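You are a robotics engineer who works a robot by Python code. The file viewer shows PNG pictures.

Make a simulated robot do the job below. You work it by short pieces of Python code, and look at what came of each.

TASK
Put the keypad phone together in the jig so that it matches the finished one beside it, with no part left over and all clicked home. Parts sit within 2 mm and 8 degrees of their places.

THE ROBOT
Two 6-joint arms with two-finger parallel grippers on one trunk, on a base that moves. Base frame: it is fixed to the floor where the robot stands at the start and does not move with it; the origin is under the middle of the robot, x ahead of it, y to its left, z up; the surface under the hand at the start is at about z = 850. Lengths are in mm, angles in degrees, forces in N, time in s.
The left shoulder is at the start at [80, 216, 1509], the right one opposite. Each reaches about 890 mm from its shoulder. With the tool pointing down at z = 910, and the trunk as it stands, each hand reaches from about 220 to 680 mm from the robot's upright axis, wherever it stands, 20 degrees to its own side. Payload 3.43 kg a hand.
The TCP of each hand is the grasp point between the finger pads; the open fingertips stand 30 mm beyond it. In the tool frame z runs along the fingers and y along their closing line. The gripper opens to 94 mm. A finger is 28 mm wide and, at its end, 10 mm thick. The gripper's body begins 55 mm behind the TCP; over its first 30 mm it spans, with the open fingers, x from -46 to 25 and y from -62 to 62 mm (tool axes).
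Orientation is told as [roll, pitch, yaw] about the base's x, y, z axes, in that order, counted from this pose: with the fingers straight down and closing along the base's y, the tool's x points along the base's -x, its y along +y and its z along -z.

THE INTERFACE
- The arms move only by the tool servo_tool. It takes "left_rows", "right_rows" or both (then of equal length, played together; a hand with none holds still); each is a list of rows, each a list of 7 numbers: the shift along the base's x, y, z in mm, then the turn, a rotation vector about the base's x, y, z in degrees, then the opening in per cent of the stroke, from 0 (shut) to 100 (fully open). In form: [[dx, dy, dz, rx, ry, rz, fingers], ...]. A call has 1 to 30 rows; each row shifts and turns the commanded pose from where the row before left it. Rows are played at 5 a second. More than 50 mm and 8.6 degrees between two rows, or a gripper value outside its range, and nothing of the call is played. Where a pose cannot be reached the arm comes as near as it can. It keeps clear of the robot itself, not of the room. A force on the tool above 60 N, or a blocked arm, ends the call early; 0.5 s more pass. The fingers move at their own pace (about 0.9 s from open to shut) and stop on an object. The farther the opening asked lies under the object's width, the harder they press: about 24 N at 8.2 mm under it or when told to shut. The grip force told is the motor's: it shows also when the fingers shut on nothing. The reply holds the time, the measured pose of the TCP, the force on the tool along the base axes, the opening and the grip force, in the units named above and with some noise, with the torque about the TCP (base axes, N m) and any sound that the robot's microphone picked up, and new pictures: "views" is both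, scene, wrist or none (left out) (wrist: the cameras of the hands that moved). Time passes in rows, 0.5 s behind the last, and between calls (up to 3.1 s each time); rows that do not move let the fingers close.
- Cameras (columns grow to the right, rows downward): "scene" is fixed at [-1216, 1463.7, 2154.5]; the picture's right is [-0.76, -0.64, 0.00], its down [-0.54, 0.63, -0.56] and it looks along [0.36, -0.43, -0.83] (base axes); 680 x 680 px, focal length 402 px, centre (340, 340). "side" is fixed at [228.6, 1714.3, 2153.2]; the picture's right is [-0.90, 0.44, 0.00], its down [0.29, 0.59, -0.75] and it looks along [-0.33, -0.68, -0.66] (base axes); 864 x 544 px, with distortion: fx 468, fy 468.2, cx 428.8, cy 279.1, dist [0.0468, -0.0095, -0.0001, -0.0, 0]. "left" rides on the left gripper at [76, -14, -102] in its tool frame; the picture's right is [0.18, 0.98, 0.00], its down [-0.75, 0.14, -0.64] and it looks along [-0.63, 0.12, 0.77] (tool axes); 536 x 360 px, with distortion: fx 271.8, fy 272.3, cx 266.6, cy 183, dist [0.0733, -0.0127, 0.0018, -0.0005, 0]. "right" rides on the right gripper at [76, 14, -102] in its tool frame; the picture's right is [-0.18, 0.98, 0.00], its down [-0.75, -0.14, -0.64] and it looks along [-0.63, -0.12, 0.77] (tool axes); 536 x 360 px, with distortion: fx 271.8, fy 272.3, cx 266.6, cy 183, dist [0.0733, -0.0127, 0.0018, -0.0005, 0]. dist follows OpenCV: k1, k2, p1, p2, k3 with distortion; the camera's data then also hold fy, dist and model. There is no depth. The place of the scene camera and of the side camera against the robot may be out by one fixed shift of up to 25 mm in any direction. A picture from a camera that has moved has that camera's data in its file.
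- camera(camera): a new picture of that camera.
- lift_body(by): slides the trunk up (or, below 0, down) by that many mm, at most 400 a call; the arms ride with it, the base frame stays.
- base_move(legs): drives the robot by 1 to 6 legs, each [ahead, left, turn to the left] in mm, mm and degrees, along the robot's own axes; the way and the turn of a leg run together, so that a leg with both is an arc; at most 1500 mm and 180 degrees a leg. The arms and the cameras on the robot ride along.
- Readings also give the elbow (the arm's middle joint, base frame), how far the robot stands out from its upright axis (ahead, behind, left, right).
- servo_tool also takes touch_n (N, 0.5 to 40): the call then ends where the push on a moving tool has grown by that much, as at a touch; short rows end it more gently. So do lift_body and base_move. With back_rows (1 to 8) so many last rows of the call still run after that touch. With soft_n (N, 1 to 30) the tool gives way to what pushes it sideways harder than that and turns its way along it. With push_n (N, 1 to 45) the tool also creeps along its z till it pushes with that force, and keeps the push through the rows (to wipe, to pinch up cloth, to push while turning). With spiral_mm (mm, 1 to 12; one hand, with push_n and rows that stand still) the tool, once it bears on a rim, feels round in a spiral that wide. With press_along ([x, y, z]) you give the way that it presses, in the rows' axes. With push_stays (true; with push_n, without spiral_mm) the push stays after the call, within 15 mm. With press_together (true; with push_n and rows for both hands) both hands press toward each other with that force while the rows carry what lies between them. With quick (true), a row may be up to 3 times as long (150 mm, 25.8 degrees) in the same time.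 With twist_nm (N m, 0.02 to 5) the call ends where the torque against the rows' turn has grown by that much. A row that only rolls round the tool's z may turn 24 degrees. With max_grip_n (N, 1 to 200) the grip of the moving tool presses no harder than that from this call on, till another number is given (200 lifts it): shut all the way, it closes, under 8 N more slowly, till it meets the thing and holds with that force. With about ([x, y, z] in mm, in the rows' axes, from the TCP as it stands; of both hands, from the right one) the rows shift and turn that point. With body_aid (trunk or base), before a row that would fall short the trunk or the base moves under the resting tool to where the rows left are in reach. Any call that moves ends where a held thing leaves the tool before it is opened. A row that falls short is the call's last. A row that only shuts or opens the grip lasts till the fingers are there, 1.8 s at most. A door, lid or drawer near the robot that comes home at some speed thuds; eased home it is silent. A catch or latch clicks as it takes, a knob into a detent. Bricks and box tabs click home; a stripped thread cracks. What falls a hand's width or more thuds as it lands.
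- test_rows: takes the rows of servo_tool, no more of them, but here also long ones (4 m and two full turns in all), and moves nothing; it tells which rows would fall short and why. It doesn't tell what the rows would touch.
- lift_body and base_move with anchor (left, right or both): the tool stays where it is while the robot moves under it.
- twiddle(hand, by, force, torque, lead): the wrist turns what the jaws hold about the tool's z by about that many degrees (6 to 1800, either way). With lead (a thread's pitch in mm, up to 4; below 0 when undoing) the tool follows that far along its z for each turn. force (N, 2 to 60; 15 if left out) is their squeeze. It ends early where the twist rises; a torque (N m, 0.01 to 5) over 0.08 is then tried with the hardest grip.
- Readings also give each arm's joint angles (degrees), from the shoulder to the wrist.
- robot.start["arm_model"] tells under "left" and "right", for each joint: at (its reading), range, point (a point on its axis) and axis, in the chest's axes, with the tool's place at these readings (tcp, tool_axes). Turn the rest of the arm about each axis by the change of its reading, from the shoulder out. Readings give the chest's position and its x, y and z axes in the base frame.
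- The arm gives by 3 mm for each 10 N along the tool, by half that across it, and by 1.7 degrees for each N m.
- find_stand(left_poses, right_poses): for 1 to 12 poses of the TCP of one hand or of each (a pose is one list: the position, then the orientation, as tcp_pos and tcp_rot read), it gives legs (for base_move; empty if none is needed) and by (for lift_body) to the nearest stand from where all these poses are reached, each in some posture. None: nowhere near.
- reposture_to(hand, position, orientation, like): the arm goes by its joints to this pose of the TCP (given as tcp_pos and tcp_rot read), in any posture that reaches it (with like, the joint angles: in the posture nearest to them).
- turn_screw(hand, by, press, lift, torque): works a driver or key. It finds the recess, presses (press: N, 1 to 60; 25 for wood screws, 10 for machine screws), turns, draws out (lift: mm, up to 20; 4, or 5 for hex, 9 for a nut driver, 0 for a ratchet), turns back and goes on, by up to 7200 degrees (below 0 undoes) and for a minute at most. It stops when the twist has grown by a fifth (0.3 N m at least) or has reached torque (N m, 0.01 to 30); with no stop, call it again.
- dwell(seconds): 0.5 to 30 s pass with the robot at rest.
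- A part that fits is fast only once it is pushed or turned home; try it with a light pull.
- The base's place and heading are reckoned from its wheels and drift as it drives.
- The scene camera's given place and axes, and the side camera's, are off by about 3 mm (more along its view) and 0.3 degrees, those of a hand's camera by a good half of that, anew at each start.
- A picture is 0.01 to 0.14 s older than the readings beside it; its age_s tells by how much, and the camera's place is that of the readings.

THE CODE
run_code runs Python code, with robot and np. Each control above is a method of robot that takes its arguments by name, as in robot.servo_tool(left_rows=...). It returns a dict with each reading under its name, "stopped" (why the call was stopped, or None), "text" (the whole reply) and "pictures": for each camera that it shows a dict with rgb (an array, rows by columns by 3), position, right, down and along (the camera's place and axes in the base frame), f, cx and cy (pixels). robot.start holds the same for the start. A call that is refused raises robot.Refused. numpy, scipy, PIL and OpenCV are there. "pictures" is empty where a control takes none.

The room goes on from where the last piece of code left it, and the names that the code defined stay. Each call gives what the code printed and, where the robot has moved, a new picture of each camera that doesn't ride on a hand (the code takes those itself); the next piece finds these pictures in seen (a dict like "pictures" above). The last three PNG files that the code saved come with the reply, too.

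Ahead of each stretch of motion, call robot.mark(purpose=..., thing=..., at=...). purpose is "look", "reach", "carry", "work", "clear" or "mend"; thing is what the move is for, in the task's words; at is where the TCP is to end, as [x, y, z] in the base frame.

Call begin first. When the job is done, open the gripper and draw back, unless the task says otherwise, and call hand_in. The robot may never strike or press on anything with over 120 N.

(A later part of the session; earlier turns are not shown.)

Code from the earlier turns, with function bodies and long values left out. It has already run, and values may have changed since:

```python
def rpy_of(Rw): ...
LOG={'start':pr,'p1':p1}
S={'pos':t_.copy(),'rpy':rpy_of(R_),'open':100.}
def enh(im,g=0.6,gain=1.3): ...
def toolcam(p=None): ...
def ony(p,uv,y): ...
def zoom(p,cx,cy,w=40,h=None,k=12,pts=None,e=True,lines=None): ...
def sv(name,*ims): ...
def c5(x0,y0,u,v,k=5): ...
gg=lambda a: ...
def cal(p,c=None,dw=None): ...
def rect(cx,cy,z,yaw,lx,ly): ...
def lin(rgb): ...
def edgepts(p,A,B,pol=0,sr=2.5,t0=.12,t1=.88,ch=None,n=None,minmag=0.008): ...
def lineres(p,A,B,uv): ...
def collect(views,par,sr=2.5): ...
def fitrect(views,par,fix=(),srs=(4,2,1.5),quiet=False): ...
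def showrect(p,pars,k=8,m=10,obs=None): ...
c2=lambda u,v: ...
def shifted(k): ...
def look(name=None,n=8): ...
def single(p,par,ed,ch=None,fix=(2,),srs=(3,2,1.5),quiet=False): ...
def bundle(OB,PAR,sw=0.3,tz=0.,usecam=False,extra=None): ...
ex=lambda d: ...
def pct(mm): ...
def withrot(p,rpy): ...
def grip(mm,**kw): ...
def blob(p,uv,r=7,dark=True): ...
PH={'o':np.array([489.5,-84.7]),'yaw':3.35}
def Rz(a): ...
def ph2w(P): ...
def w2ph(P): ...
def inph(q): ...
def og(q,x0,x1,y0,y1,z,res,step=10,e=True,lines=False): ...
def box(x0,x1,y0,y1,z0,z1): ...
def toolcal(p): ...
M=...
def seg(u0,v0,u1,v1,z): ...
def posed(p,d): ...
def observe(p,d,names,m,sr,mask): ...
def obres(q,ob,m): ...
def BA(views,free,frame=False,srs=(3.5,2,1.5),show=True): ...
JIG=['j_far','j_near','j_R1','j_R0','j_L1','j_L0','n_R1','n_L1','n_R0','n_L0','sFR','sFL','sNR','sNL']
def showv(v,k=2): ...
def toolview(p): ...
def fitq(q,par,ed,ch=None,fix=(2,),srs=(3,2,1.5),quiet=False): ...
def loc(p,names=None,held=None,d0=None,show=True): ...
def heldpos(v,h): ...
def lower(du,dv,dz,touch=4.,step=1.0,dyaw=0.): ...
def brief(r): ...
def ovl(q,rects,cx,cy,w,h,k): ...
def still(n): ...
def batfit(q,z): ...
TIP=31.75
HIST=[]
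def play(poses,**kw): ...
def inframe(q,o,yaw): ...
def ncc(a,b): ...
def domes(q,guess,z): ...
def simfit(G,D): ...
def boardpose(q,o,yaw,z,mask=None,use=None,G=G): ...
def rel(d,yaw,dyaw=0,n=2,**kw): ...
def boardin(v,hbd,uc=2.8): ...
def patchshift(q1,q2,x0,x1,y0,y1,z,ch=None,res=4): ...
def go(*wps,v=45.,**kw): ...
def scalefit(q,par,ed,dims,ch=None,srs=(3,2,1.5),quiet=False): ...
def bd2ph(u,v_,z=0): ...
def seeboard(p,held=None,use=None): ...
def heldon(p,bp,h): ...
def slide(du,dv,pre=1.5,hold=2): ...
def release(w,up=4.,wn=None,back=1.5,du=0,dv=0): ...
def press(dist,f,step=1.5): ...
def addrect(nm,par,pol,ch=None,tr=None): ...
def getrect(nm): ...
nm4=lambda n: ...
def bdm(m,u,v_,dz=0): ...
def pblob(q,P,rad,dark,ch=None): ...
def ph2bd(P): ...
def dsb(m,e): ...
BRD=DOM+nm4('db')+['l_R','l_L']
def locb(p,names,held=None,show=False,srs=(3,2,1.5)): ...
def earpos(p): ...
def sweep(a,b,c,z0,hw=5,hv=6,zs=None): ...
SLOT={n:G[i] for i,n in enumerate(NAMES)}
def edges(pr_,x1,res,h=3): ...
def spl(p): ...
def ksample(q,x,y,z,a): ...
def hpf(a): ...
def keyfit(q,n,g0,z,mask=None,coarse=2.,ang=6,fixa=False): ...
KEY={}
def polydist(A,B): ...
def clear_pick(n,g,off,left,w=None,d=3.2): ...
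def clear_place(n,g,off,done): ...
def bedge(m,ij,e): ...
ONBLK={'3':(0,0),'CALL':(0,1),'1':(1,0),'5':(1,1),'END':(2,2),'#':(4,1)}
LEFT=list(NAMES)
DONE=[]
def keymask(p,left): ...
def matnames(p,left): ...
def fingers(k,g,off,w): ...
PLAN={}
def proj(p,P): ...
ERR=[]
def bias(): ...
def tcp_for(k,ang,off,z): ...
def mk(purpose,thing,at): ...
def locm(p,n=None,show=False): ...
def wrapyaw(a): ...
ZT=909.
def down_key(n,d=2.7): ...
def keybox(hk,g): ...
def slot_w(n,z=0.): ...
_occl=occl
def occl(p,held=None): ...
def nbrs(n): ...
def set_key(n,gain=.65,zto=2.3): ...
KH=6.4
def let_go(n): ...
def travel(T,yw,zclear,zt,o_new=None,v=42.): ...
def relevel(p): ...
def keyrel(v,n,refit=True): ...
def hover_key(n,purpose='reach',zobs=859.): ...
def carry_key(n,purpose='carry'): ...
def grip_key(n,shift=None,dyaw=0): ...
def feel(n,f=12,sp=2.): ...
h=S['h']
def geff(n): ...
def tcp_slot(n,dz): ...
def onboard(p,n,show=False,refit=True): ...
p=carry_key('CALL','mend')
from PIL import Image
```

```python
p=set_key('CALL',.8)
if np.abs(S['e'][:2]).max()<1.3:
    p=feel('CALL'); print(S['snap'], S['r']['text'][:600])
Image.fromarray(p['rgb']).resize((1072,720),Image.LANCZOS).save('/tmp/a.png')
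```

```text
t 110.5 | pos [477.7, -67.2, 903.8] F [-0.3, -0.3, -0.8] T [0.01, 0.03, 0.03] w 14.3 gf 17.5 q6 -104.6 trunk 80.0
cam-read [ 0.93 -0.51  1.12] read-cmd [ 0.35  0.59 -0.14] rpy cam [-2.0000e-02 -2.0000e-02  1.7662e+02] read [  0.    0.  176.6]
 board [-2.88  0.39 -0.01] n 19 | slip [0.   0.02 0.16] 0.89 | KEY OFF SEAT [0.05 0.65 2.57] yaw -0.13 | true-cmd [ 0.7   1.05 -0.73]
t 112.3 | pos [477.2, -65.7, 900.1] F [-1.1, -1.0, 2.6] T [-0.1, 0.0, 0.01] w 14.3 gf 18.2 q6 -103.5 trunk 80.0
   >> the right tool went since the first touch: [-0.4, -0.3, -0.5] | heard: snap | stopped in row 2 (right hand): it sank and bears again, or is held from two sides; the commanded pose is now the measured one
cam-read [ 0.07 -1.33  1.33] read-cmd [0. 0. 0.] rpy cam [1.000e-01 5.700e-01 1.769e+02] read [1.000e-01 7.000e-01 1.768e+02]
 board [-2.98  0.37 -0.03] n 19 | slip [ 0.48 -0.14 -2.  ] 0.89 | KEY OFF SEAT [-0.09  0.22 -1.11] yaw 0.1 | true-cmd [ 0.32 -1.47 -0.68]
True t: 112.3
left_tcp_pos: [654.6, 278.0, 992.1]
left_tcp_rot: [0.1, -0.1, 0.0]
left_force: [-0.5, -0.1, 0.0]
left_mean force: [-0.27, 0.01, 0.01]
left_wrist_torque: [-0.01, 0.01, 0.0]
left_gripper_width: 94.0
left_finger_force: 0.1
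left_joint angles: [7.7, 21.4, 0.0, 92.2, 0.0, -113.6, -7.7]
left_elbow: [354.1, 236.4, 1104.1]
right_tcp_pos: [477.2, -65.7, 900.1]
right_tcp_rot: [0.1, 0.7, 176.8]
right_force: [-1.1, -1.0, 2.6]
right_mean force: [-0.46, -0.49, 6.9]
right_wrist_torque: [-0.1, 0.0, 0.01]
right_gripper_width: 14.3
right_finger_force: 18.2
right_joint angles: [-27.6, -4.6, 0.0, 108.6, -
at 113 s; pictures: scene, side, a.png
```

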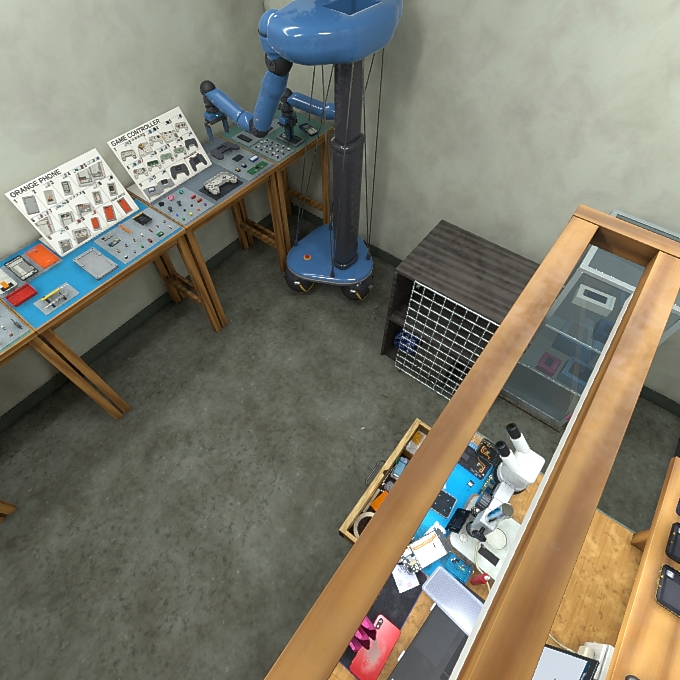

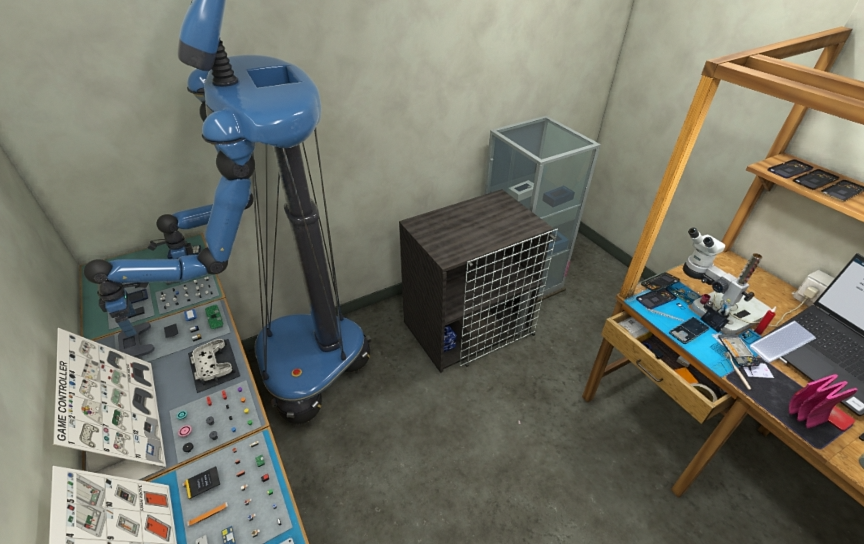

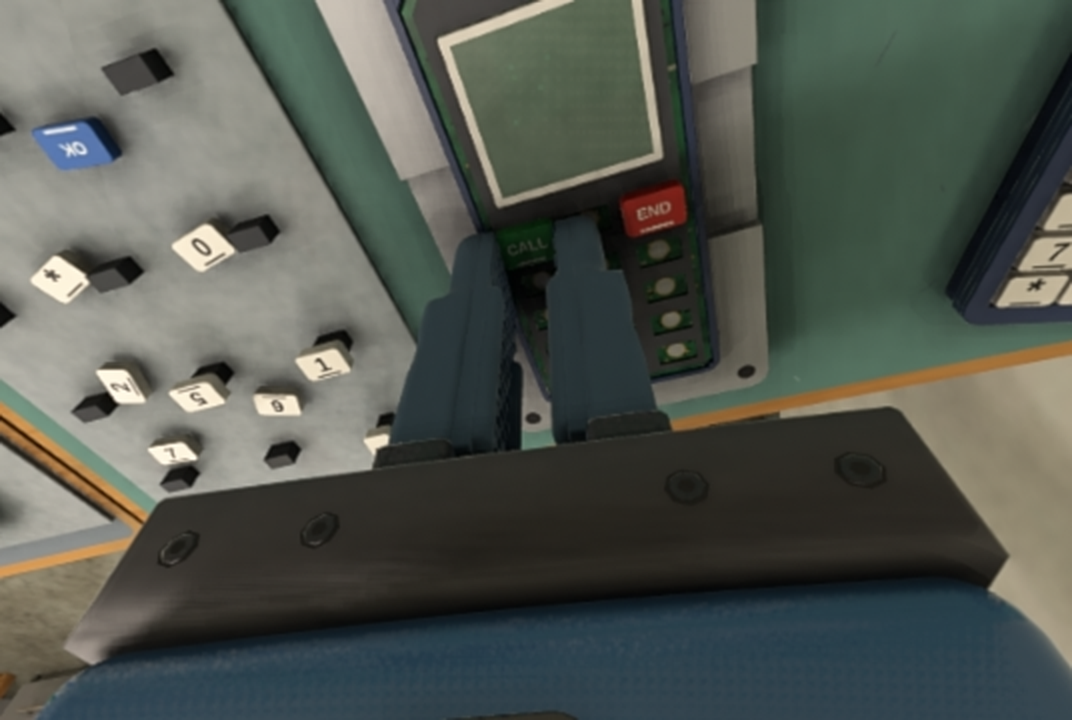

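```python
def let_go(n,w=None):
    w=w or (18.5 if PLAN[n]['g']%180==0 else 13.5)
    mk('clear','key '+n,np.r_[S['pos'][:2],ZT-2]); c=S['pos']; rp=S['rpy']
    play([(c,rp,pct(w))]); DONE.append(n)
let_go('CALL',20.5)
print(S['r']['text'][-300:])
p=hover_key('9')
print([l for t in HIST[-2:] for l in t.split('\n') if 'heard' in l])
Image.fromarray(p['rgb']).resize((1072,720),Image.LANCZOS).save('/tmp/a.png')
```

```text
t 113.9 | pos [477.7, -65.3, 899.6] F [0.1, -0.9, 1.4] T [-0.02, 0.03, 0.01] w 20.4 gf 0.2 q6 -103.5 trunk 80.0
 allow a turn about the tool's z of: [320.0, -20.0]
trunk travel left (down, up): [-760.0, 80.0]
robot x, y, heading: [108.8, -0.9, 0.1]
stands out: [595.0, 375.0, 341.0, 310.0]
chest position: [107.5, -0.3, 1428.2]
chest axes: [[1.0, -0.0008, -0.0001], [0.0008, 1.0, 0.0001], [0.0001, -0.0001, 1.0]]
t 117.4 | pos [543.5, 83.6, 893.3] F [0.5, -0.1, 0.1] T [0.01, 0.02, 0.03] w 14.6 gf 0.1 q6 -98.0 trunk 80.0
cam-read [-2.77 -0.45  1.63] read-cmd [ 2.02  0.96 -1.45] rpy cam [  0.3    0.76 103.07] read [  0.3   0.8 102.9]
 mat fix: n 21 d [-1.19  0.19  0.48  0.09  0.02 -0.11] true-cmd [ 0.84  1.16 -0.97]
 key 9 [ 0.04 -0.04  0.   -0.07] match 0.95
 key in hand frame [ -8.99   1.05 -36.28  -0.08] wanted off -8.0
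 relevel [0.3  0.78 0.1 ]
[]
at 117 s; pictures: scene, side, a.png
```

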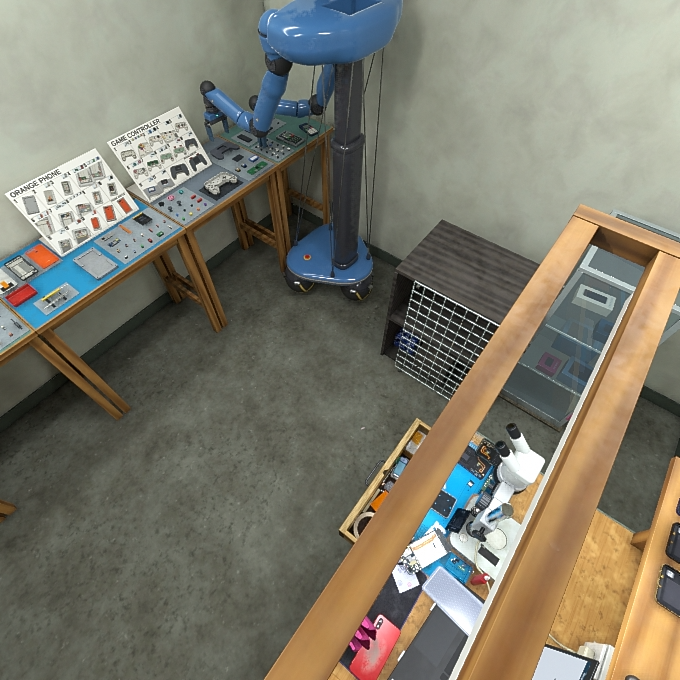

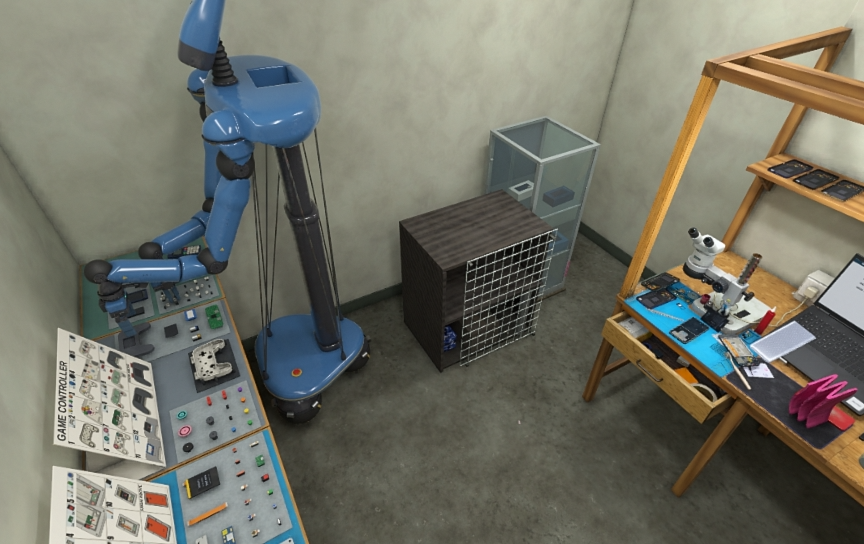

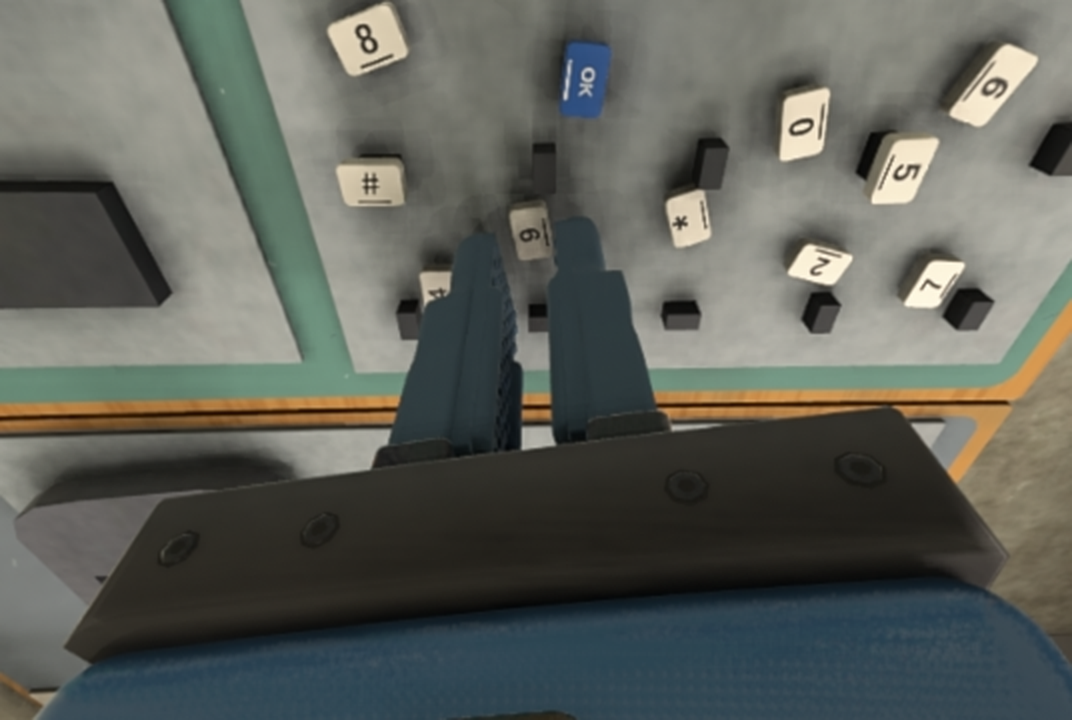

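```python
def pic(p,name='a'): Image.fromarray(p['rgb']).resize((1072,720),Image.LANCZOS).save('/tmp/%s.png'%name)
def heard(k=3): return [l for t in HIST[-k:] for l in t.split('\n') if 'heard' in l]
p=down_key('9',2.7); h=S['h']
if abs(h[1])<2 and 1.6<TIP+h[2]<4:
    p=grip_key('9'); p=carry_key('9')
pic(p)
```

```text
t 118.6 | pos [540.9, 83.6, 886.6] F [-0.4, -0.5, -0.5] T [0.0, 0.02, 0.0] w 14.6 gf 0.1 q6 -96.4 trunk 80.0
cam-read [ 1.24 -1.5   0.02] read-cmd [-0.16  1.65 -0.49] rpy cam [-2.0000e-02  7.0000e-02  1.0298e+02] read [0.00e+00 1.00e-01 1.03e+02]
 mat fix: n 22 d [ 0.81 -0.98 -0.23  0.09  0.07 -0.04] true-cmd [ 0.65  0.67 -0.72]
 key 9 [-0.02 -0.04  0.   -1.13] match 0.95
 key in hand frame [ -8.02   0.22 -28.87  -0.05] depth 2.88
t 119.7 | pos [540.7, 83.4, 886.3] F [0.4, 0.5, 0.4] T [-0.04, 0.01, -0.02] w 9.0 gf 16.5 q6 -96.4 trunk 80.0
cam-read [ 1.25 -1.58  0.03] read-cmd [-0.36  1.45 -0.79] rpy cam [-3.0000e-02  6.0000e-02  1.0298e+02] read [0.00e+00 1.00e-01 1.03e+02]
 width 9.0 held [-7.990e+00  3.000e-02 -2.861e+01 -9.146e+01] match 0.92 depth 3.14
t 122.6 | pos [449.8, -96.6, 906.5] F [-0.5, 0.8, 0.6] T [-0.08, -0.03, 0.01] w 9.0 gf 16.8 q6 -104.7 trunk 80.0
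cam-read [-1.77 -0.29 -1.04] read-cmd [ 0.09 -1.04  0.21] rpy cam [-8.000e-02  5.000e-02  9.459e+01] read [ 0.   0.1 94.6]
 board [-2.52  0.47 -0.18] n 19 | slip [ 0.02 -0.04  1.39] 0.92 | KEY OFF SEAT [-1.23 -1.89  4.55] yaw -0.01 | true-cmd [-0.17 -1.2  -1.14]
at 123 s; pictures: scene, side, a.png
```

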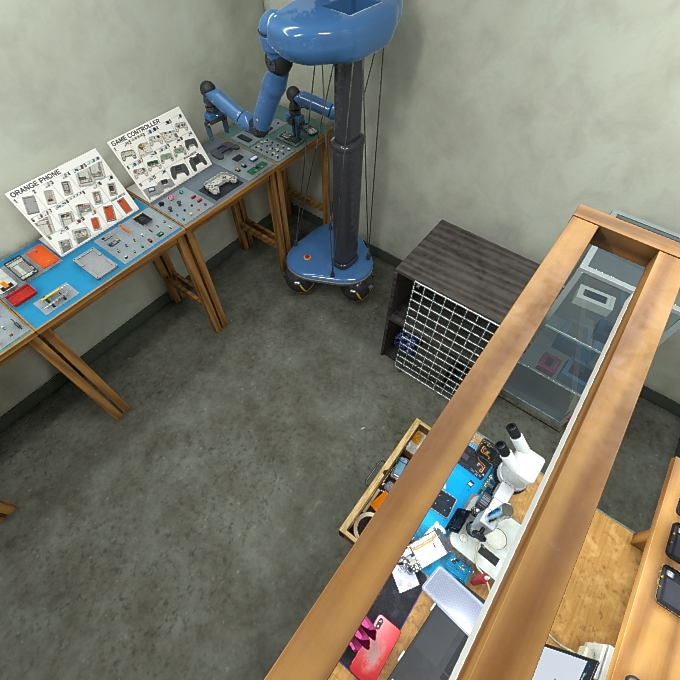

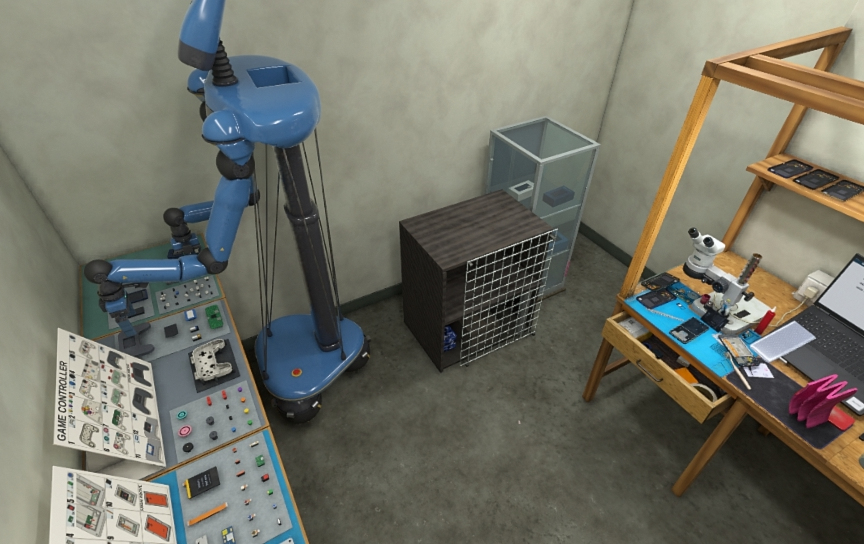

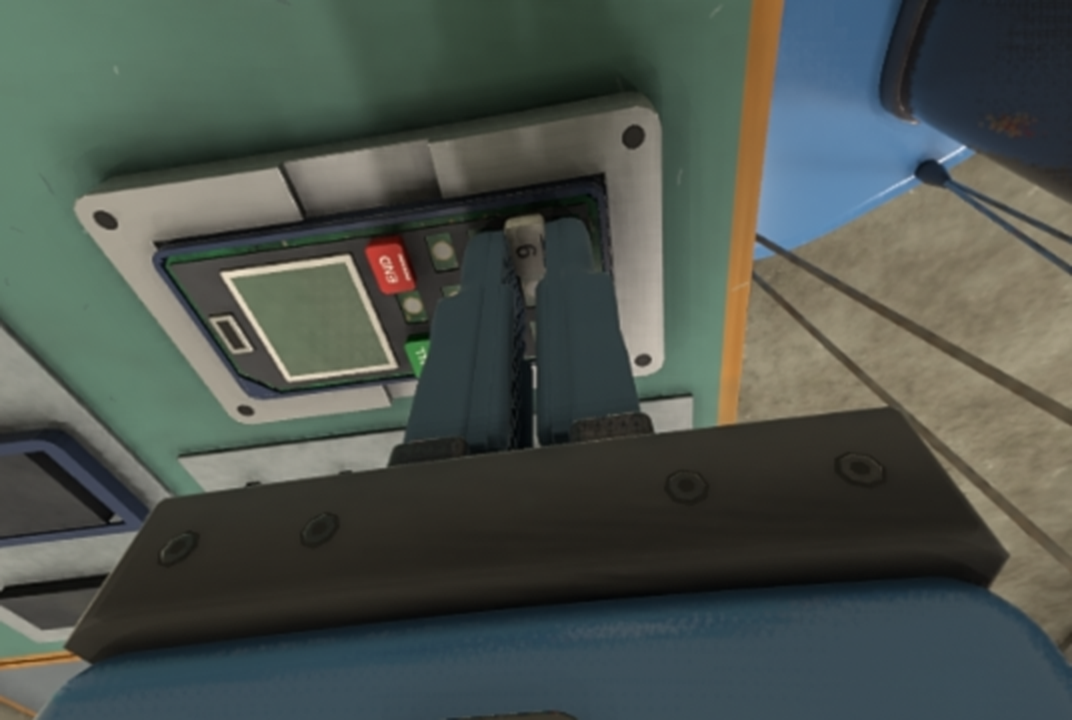

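```python
def geff(n):
    g=PLAN[n]['g']; d=(-S['hk'][3]-g+180)%360-180
    return g+(d if abs(d)>2.5 else 0)
def set_key(n,gain=.65,zto=2.3):
    e=S['e']; c=S['pos']; d=Rz(PH['yaw'])@np.r_[-e[:2]*gain,0]; dz=e[2]-zto; o=S['open']; rp=S['rpy'].copy()
    if abs(S['ey'])>.7:
        rp[2]-=S['ey']; hk=S['hk']; d=d+(Rz(S['rpy'][2])-Rz(rp[2]))@hk[:3]
    fr=[.1,.4,.75,1.] if dz>4.5 else [.15,.6,1.]
    r=play([(c+d-[0,0,dz*f_],rp,o) for f_ in fr],touch_n=3.)
    p=look('s_'+n); ERR.append(onboard(p,n)); return p
S['hk'][3]=-90.07; S['ey']=1.45
p=set_key('9',.8)
if np.abs(S['e'][:2]).max()<1.3:
    p=feel('9'); print(S['snap'])
pic(p)
```

```text
t 123.7 | pos [450.9, -92.4, 903.8] F [0.3, -1.1, -0.1] T [-0.01, -0.01, 0.0] w 9.0 gf 16.7 q6 -104.6 trunk 80.0
cam-read [-0.61 -2.7   0.54] read-cmd [ 0.09  1.58 -0.24] rpy cam [-7.00e-02  6.00e-02  9.34e+01] read [-0.1  0.1 93.3]
 board [-2.56  0.46 -0.14] n 19 | slip [-0.03 -0.05  1.85] 0.92 | KEY OFF SEAT [0.64 0.99 3.16] yaw 0.21 | true-cmd [ 0.59  0.19 -0.28]
t 125.4 | pos [451.6, -93.6, 902.1] F [-1.0, -1.8, 1.8] T [-0.08, 0.04, -0.02] w 9.0 gf 16.1 q6 -104.2 trunk 80.0
   >> the right tool went since the first touch: [-0.1, 0.0, 0.1] | heard: snap | stopped in row 2 (right hand): it sank and bears again, or is held from two sides; the commanded pose is now the measured one
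cam-read [-0.03 -0.65 -0.79] read-cmd [0. 0. 0.] rpy cam [-0.12  0.47 93.22] read [ 0.   0.5 93.2]
 board [-2.52  0.39 -0.17] n 19 | slip [-0.03 -0.05  1.46] 0.93 | KEY OFF SEAT [0.41 0.33 0.14] yaw 0.13 | true-cmd [-0.36 -0.73 -1.41]
True
at 125 s; pictures: scene, side, a.png
```

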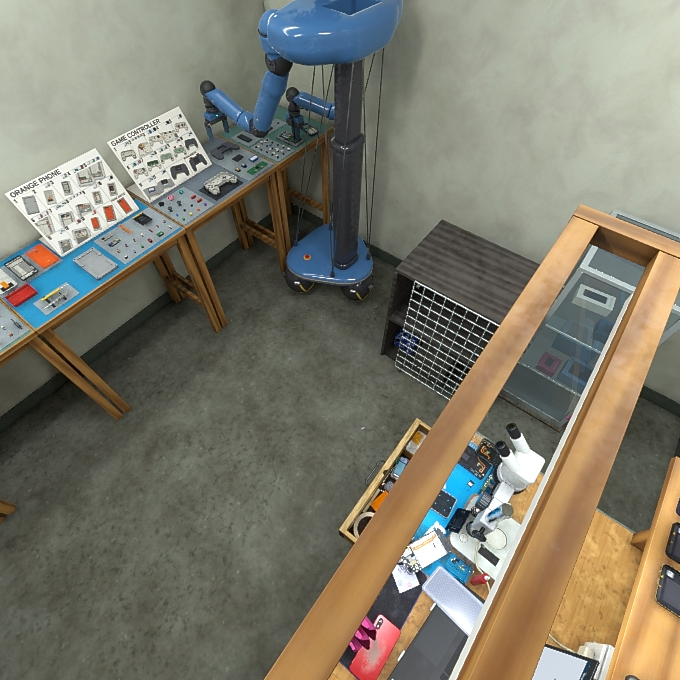

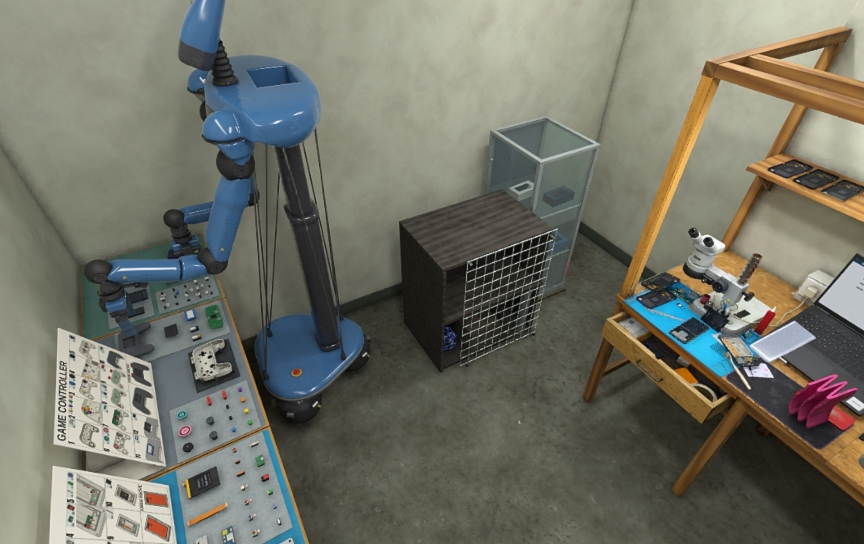

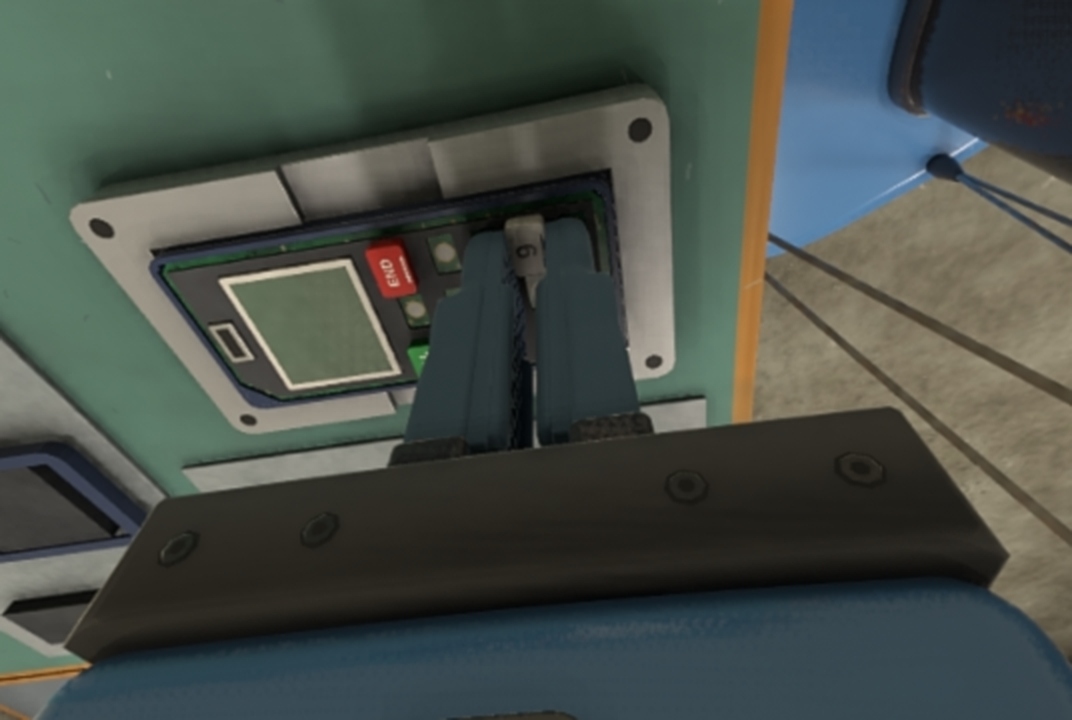

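```python
left=list(LEFT); done=list(DONE)+['9']
for n in ['*','6','4','#','0','OK','7','1','3','2','8','5']:
    pl_=PLAN[n]; wk=15 if pl_['g']%180==0 else 10
    out=[]
    for dy in sorted({0,pl_['dy']/2,pl_['dy']}):
        w=wk+4.5+abs(dy)*(.22 if wk==10 else .17)
        out.append((dy,round(w,1),round(clear_pick(n,pl_['g']+dy,pl_['off'],left,w)[0],2),clear_pick(n,pl_['g']+dy,pl_['off'],left,w)[1]))
    print(n,np.round(KEY[n],1),pl_,out,'place',clear_place(n,pl_['g'],pl_['off'],done))
    left.remove(n); done.append(n)
```

```text
* [ 19.3 152.7 857.5  19.2] {'g': 90, 'dy': -8, 'off': np.float64(-10.0), 'w': 16.26} [(-8, 16.3, 3.27, 'b21'), (-4.0, 15.4, 2.69, 'b21'), (0, 14.5, 2.09, 'b21')] place (21.5, '9')
6 [-42.6 123.7 857.5 160.8] {'g': 0, 'dy': 0, 'off': -10.7, 'w': 19.5} [(0, 19.5, 1.85, '5')] place (2.0, 'END')
4 [8.900e+01 1.743e+02 8.575e+02 6.000e-01] {'g': 0, 'dy': 0, 'off': 9.3, 'w': 19.5} [(0, 19.5, 3.28, 'b42')] place (2.0, '*')
# [ 99.9 138.9 865.5 -89.7] {'g': 0, 'dy': 0, 'off': np.float64(0.0), 'w': 19.5} [(0, 19.5, 99, '')] place (2.0, '9')
0 [ 16.9 107.4 857.5  11.7] {'g': 90, 'dy': -4, 'off': np.float64(-8.0), 'w': 15.38} [(-4, 15.4, 3.74, 'b20'), (-2.0, 14.9, 3.27, 'b20'), (0, 14.5, 2.82, 'b20')] place (1.5, '4')
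OK [ 48.9 118.9 857.5 172. ] {'g': -90, 'dy': 4, 'off': np.float64(2.0), 'w': 15.38} [(0, 14.5, 3.07, 'b30'), (2.0, 14.9, 3.57, 'b30'), (4, 15.4, 3.63, 'b31')] place (2.0, 'CALL')
7 [-53.1 174.7 857.5  -5. ] {'g': 0, 'dy': 7, 'off': -8.3, 'w': 20.7} [(0, 19.5, 0.31, 'b12'), (3.5, 20.1, 1.33, 'b12'), (7, 20.7, 2.1, 'b12')] place (1.2999992370605469, '0')
1 [-2.620e+01  9.300e+01  8.655e+02  2.000e-01] {'g': 0, 'dy': 0, 'off': np.float64(7.0), 'w': 19.5} [(0, 19.5, 14.19, '3')] place (2.0, '4')
3 [-68.1  93.  865.5  89.8] {'g': 0, 'dy': 0, 'off': np.float64(7.0), 'w': 19.5} [(0, 19.5, 99, '')] place (2.0, '6')
2 [-19.7 167.4 857.5  73.9] {'g': 0, 'dy': 0, 'off': np.float64(9.0), 'w': 19.5} [(0, 19.5, 4.3, '5')] place (-4.0, '1')
8 [ 96.1 110.5 857.5 -72.4] {'g': 0, 'dy': 0, 'off': np.float64(0.0), 'w': 19.5} [(0, 19.5, 5.86, 'b40')] place (-4.0, '#')
5 [-26.  138.9 865.5 179.7] {'g': 0, 'dy': 0, 'off': np.float64(0.0), 'w': 19.5} [(0, 19.5, 99, '')] place (-4.0, '1')
at 125 s; pictures: none, as the robot has not moved
```

```python
PLAN['*'].update(dy=0,w=14.5); PLAN['0'].update(dy=0,w=14.5); PLAN['OK'].update(dy=0,w=14.5)
def fetch(n,d=2.7,dmax=4):
    p=hover_key(n); print(heard(2))
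    p=down_key(n,d); h=S['h']
    if abs(h[1])<2 and 1.6<TIP+h[2]<dmax and not S['r']['stopped']:
        p=grip_key(n); p=carry_key(n)
    else: print('CHECK')
    return p
let_go('9',14.5)
p=fetch('*'); pic(p)
```

```text
t 126.7 | pos [452.2, -93.0, 900.0] F [-0.9, 0.1, 0.7] T [0.0, 0.03, -0.01] w 14.2 gf 0.1 q6 -104.0 trunk 80.0
t 129.2 | pos [496.4, 80.0, 893.9] F [-0.3, -0.1, -0.4] T [0.01, -0.03, -0.01] w 14.2 gf 0.0 q6 -99.9 trunk 80.0
cam-read [ 1.   -1.03  0.95] read-cmd [-0.93  1.68 -0.85] rpy cam [ -0.34   0.33 112.45] read [ -0.4   0.2 112.4]
 mat fix: n 25 d [ 0.93 -1.19  0.17  0.13  0.13  0.01] true-cmd [ 0.    0.5  -0.68]
 key * [-0.05 -0.15  0.   -0.71] match 0.95
 key in hand frame [-10.58   0.27 -36.57   0.09] wanted off -10.0
 relevel [-0.37  0.27 -0.13]
[]
t 130.6 | pos [495.9, 77.8, 887.1] F [-0.5, -0.5, -0.5] T [0.01, 0.02, 0.0] w 14.2 gf 0.1 q6 -98.7 trunk 80.0
cam-read [ 0.65 -0.12  0.93] read-cmd [-1.39 -0.09  0.17] rpy cam [ -0.34   0.27 112.46] read [ -0.4   0.2 112.4]
 mat fix: n 24 d [ 1.    0.13 -0.34  0.11  0.12  0.01] true-cmd [-0.39  0.05 -0.17]
 key * [ 0.05 -0.03  0.    0.39] match 0.96
 key in hand frame [ -9.99  -0.5  -29.26   0.08] depth 2.49
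t 132.2 | pos [496.1, 77.4, 886.8] F [-0.7, -0.3, 0.4] T [0.0, 0.01, 0.0] w 9.1 gf 16.1 q6 -99.0 trunk 80.0
cam-read [ 1.31 -0.2  -0.13] read-cmd [-1.19 -0.49 -0.13] rpy cam [  0.17   0.15 112.55] read [2.000e-01 1.000e-01 1.124e+02]
 width 9.1 held [ -9.33   0.18 -29.16 -93.13] match 0.94 depth 2.59
t 135.4 | pos [438.4, -59.4, 905.5] F [0.3, 0.2, -1.0] T [-0.01, -0.02, -0.02] w 9.1 gf 16.5 q6 -105.1 trunk 80.0
cam-read [-0.77 -2.12  1.17] read-cmd [ 1.66  1.89 -0.93] rpy cam [3.000e-02 1.700e-01 9.631e+01] read [ 0.1  0.2 96.3]
 board [-2.51  0.66 -0.08] n 23 | slip [-0.15  0.04  2.83] 0.88 | KEY OFF SEAT [1.88 0.91 3.6 ] yaw -0.05 | true-cmd [ 1.71  1.33 -1.72]
at 135 s; pictures: scene, side, a.png
```

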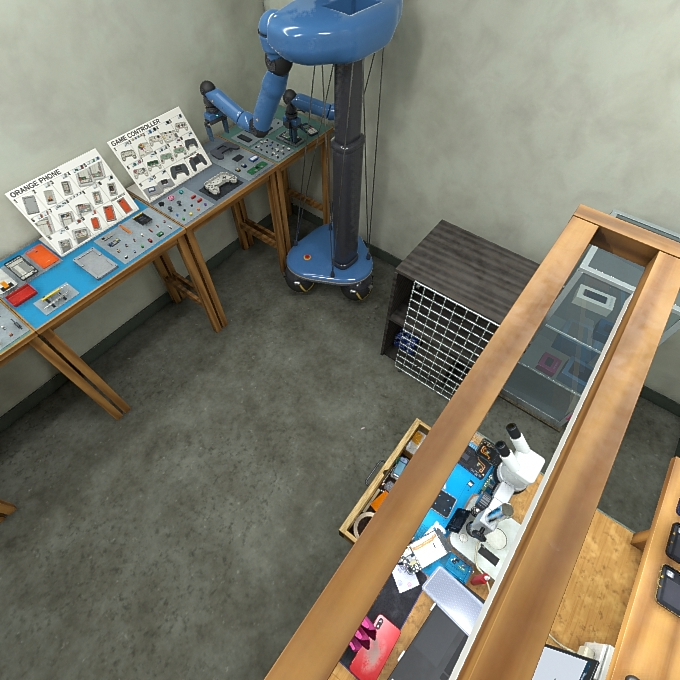

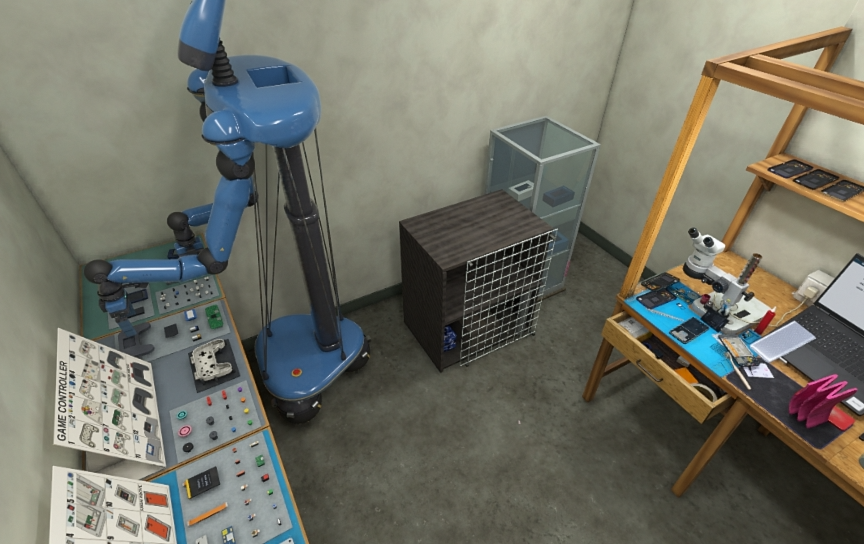

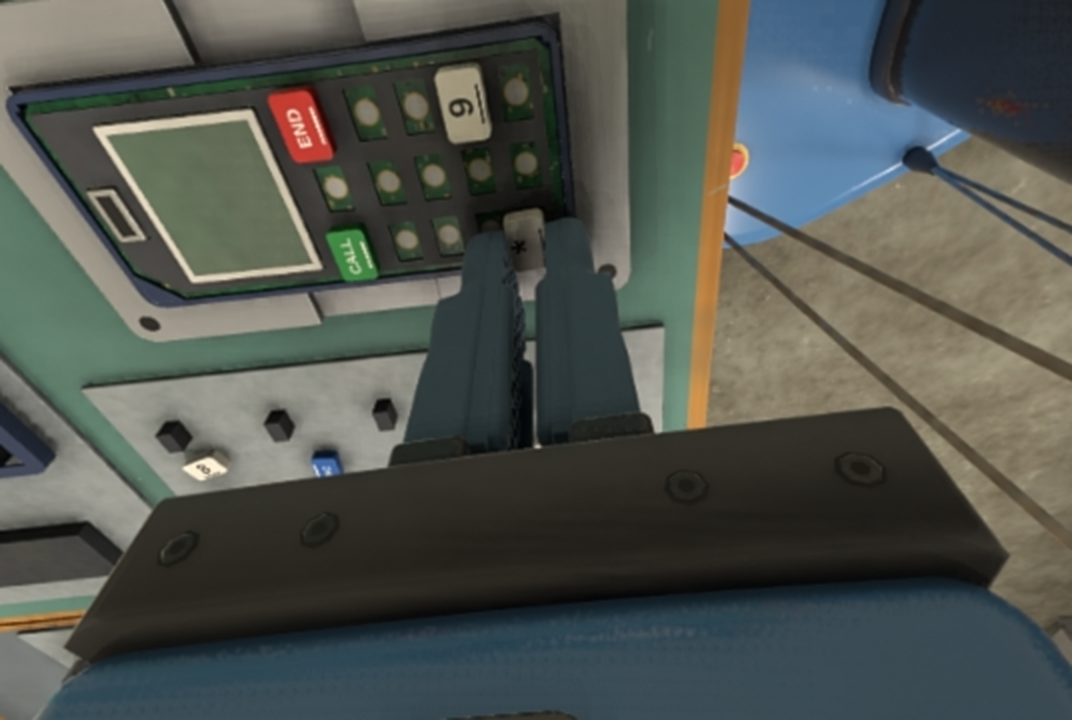

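```python
def geff(n):
    g=PLAN[n]['g']; d=(-S['hk'][3]-g+180)%360-180
    return g+(d if PLAN[n]['dy']!=0 else 0)
S['hk'][[0,1,3]]=S['h2'][[0,1,3]]
onboard(p,'*')
def put(n,gain=.75):
    p=set_key(n,gain)
    if np.abs(S['e'][:2]).max()<1.4:
        p=feel(n); print('SNAP',S['snap'])
    else: print('CHECK'); S['snap']=False
    return p
p=put('*'); pic(p)
```

```text
board [-2.51  0.66 -0.08] n 23 | slip [-0.02  0.04  0.43] 0.88 | KEY OFF SEAT [1.85 0.75 3.6 ] yaw 3.09 | true-cmd [ 1.71  1.33 -1.72]
t 136.5 | pos [437.9, -59.2, 905.0] F [0.6, 0.2, -0.7] T [-0.01, -0.02, -0.01] w 9.1 gf 16.6 q6 -104.9 trunk 80.0
cam-read [-1.1  -2.27 -0.63] read-cmd [ 2.    2.7  -0.13] rpy cam [ 0.11  0.15 93.53] read [ 0.1  0.3 93.4]
 board [-2.48  0.57 -0.01] n 24 | slip [ 0.02 -0.04  0.42] 0.92 | KEY OFF SEAT [-0.1   0.34  2.22] yaw 0.2 | true-cmd [ 1.15  1.29 -1.8 ]
t 138.2 | pos [437.0, -60.5, 901.0] F [-0.7, 0.2, 3.2] T [0.0, 0.03, 0.02] w 9.1 gf 17.1 q6 -104.5 trunk 80.0
   >> the right tool went since the first touch: [0.1, 0.2, 0.4] | heard: snap | stopped in row 2 (right hand): it sank and bears again, or is held from two sides; the commanded pose is now the measured one
cam-read [-0.52  0.1   0.8 ] read-cmd [0. 0. 0.] rpy cam [ 0.19  0.27 93.45] read [ 0.2  0.3 93.4]
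 board [-2.62  0.55 -0.02] n 24 | slip [ 0.04 -0.04  0.36] 0.92 | KEY OFF SEAT [-0.11 -0.01 -0.63] yaw 0.16 | true-cmd [-0.02 -0.42 -0.52]
SNAP True
at 138 s; pictures: scene, side, a.png
```

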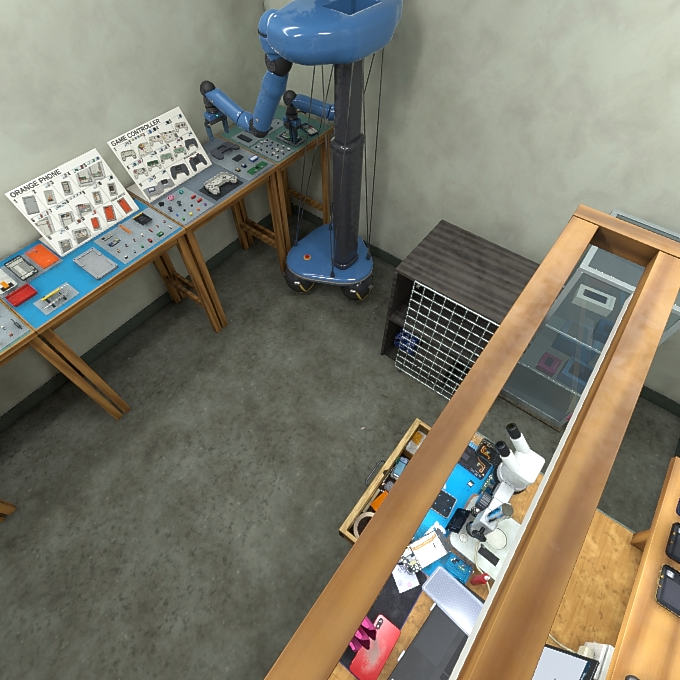

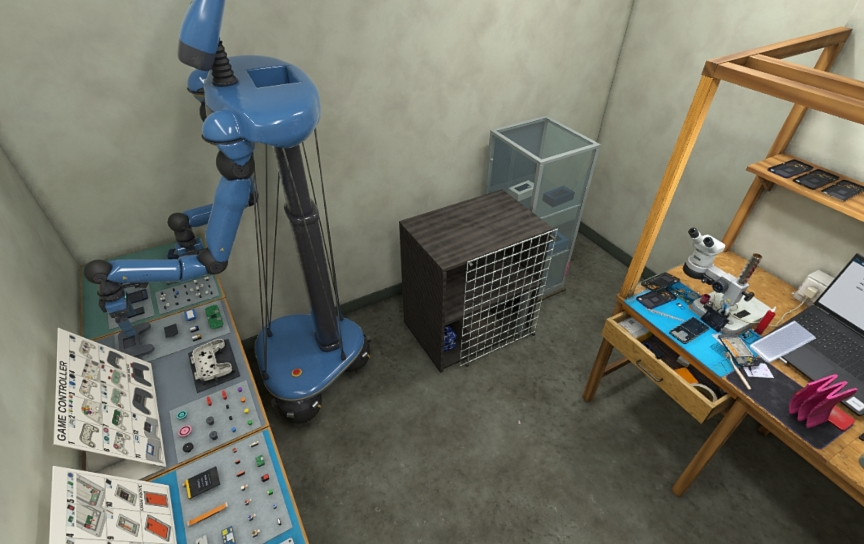

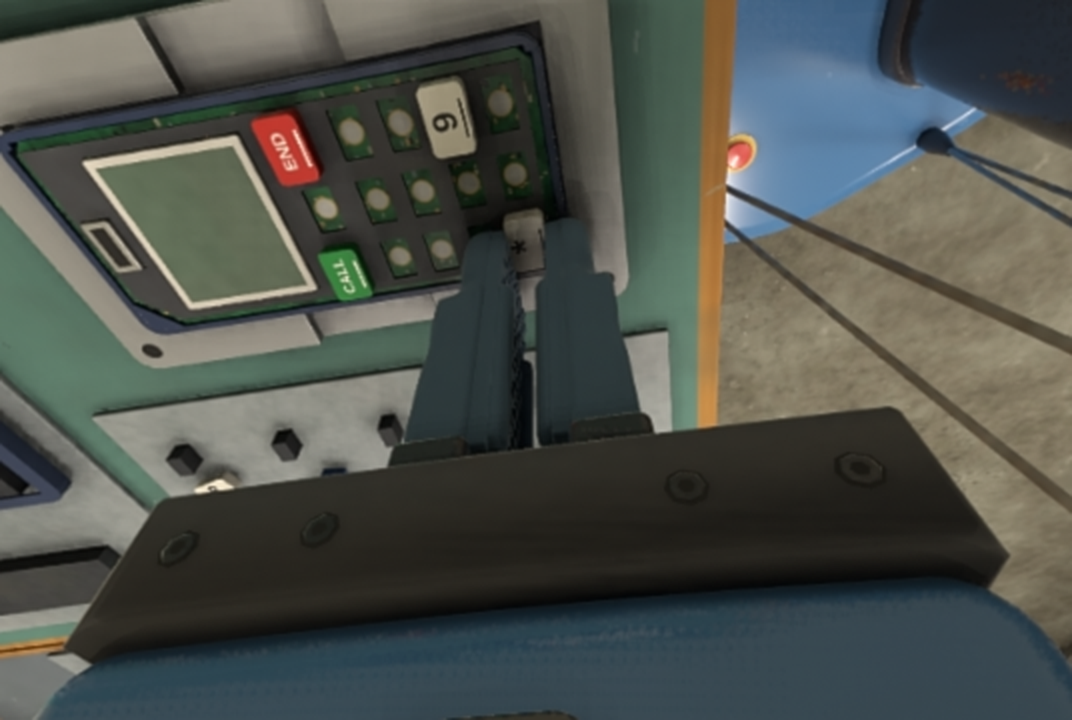

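```python
left=list(LEFT)
for n in ['6','4','7']:
    for dy in (-8,-4,0,4,8):
        w=19.5+abs(dy)*.17
        print(n,dy,[(off,round(clear_pick(n,dy,off,left,w,2.6)[0],1)) for off in (-11,-9,-7,-5,-2,0,2,5,7,9,11)])
    left.remove(n)
print(clear_pick('6',0,-7,LEFT,19.5,2.6))
q=LOG['f_*']
im=Image.fromarray(q['rgb']).crop((120,20,300,170)).resize((1080,900),Image.LANCZOS); im.save('/tmp/a.png')
```

```text
6 -8 [(-11, -0.6), (-9, -2.4), (-7, -4.2), (-5, -4.9), (-2, -4.8), (0, -4.9), (2, -4.9), (5, -4.9), (7, -4.9), (9, -4.9), (11, -4.9)]
6 -4 [(-11, 0.8), (-9, -1.1), (-7, -2.9), (-5, -4.8), (-2, -4.9), (0, -4.9), (2, -5.0), (5, -4.9), (7, -4.8), (9, -5.0), (11, -5.0)]
6 0 [(-11, 2.1), (-9, 0.2), (-7, -1.7), (-5, -3.5), (-2, -4.6), (0, -4.6), (2, -4.7), (5, -4.8), (7, -4.9), (9, -4.9), (11, -5.0)]
6 4 [(-11, 1.0), (-9, 1.4), (-7, -0.5), (-5, -2.5), (-2, -5.0), (0, -4.6), (2, -4.6), (5, -4.7), (7, -4.9), (9, -5.0), (11, -5.0)]
6 8 [(-11, -0.0), (-9, 2.0), (-7, 0.7), (-5, -1.3), (-2, -4.2), (0, -4.8), (2, -4.7), (5, -4.6), (7, -4.5), (9, -4.6), (11, -4.6)]
4 -8 [(-11, -4.4), (-9, -4.4), (-7, -4.4), (-5, -4.4), (-2, -4.4), (0, -4.4), (2, -4.4), (5, -3.2), (7, -1.2), (9, 0.8), (11, 2.8)]
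4 -4 [(-11, -4.5), (-9, -4.5), (-7, -4.5), (-5, -4.5), (-2, -4.5), (0, -4.5), (2, -4.5), (5, -2.1), (7, -0.1), (9, 1.9), (11, 3.8)]
4 0 [(-11, -4.7), (-9, -4.7), (-7, -4.7), (-5, -4.7), (-2, -4.7), (0, -4.7), (2, -4.0), (5, -1.0), (7, 1.0), (9, 3.0), (11, 3.0)]
4 4 [(-11, -4.9), (-9, -4.9), (-7, -4.9), (-5, -4.9), (-2, -4.9), (0, -4.9), (2, -2.9), (5, -0.3), (7, 1.7), (9, 3.7), (11, 1.8)]
4 8 [(-11, -3.9), (-9, -3.9), (-7, -3.9), (-5, -3.9), (-2, -3.9), (0, -3.9), (2, -2.4), (5, 0.5), (7, 2.5), (9, 2.5), (11, 0.5)]
7 -8 [(-11, -2.5), (-9, -2.5), (-7, -0.8), (-5, 1.0), (-2, 2.6), (0, 0.7), (2, -1.3), (5, -1.7), (7, -1.7), (9, -1.7), (11, -1.7)]
7 -4 [(-11, -3.0), (-9, -1.6), (-7, 0.4), (-5, 2.4), (-2, 1.7), (0, -0.3), (2, -2.3), (5, -3.1), (7, -3.1), (9, -3.1), (11, -3.1)]
7 0 [(-11, -2.4), (-9, -0.4), (-7, 1.6), (-5, 3.6), (-2, 0.9), (0, -1.1), (2, -3.0), (5, -4.4), (7, -4.4), (9, -4.4), (11, -4.4)]
7 4 [(-11, -1.2), (-9, 0.8), (-7, 2.8), (-5, 3.1), (-2, 0.1), (0, -1.9), (2, -3.8), (5, -5.0), (7, -5.0), (9, -5.0), (11, -5.0)]
7 8 [(-11, -0.7), (-9, 1.3), (-7, 3.3), (-5, 2.2), (-2, -0.8), (0, -2.8), (2, -4.8), (5, -5.1), (7, -5.1), (9, -5.1), (11, -5.1)]
(-1.6545838860109596, '5')
at 138 s; pictures: a.png
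```

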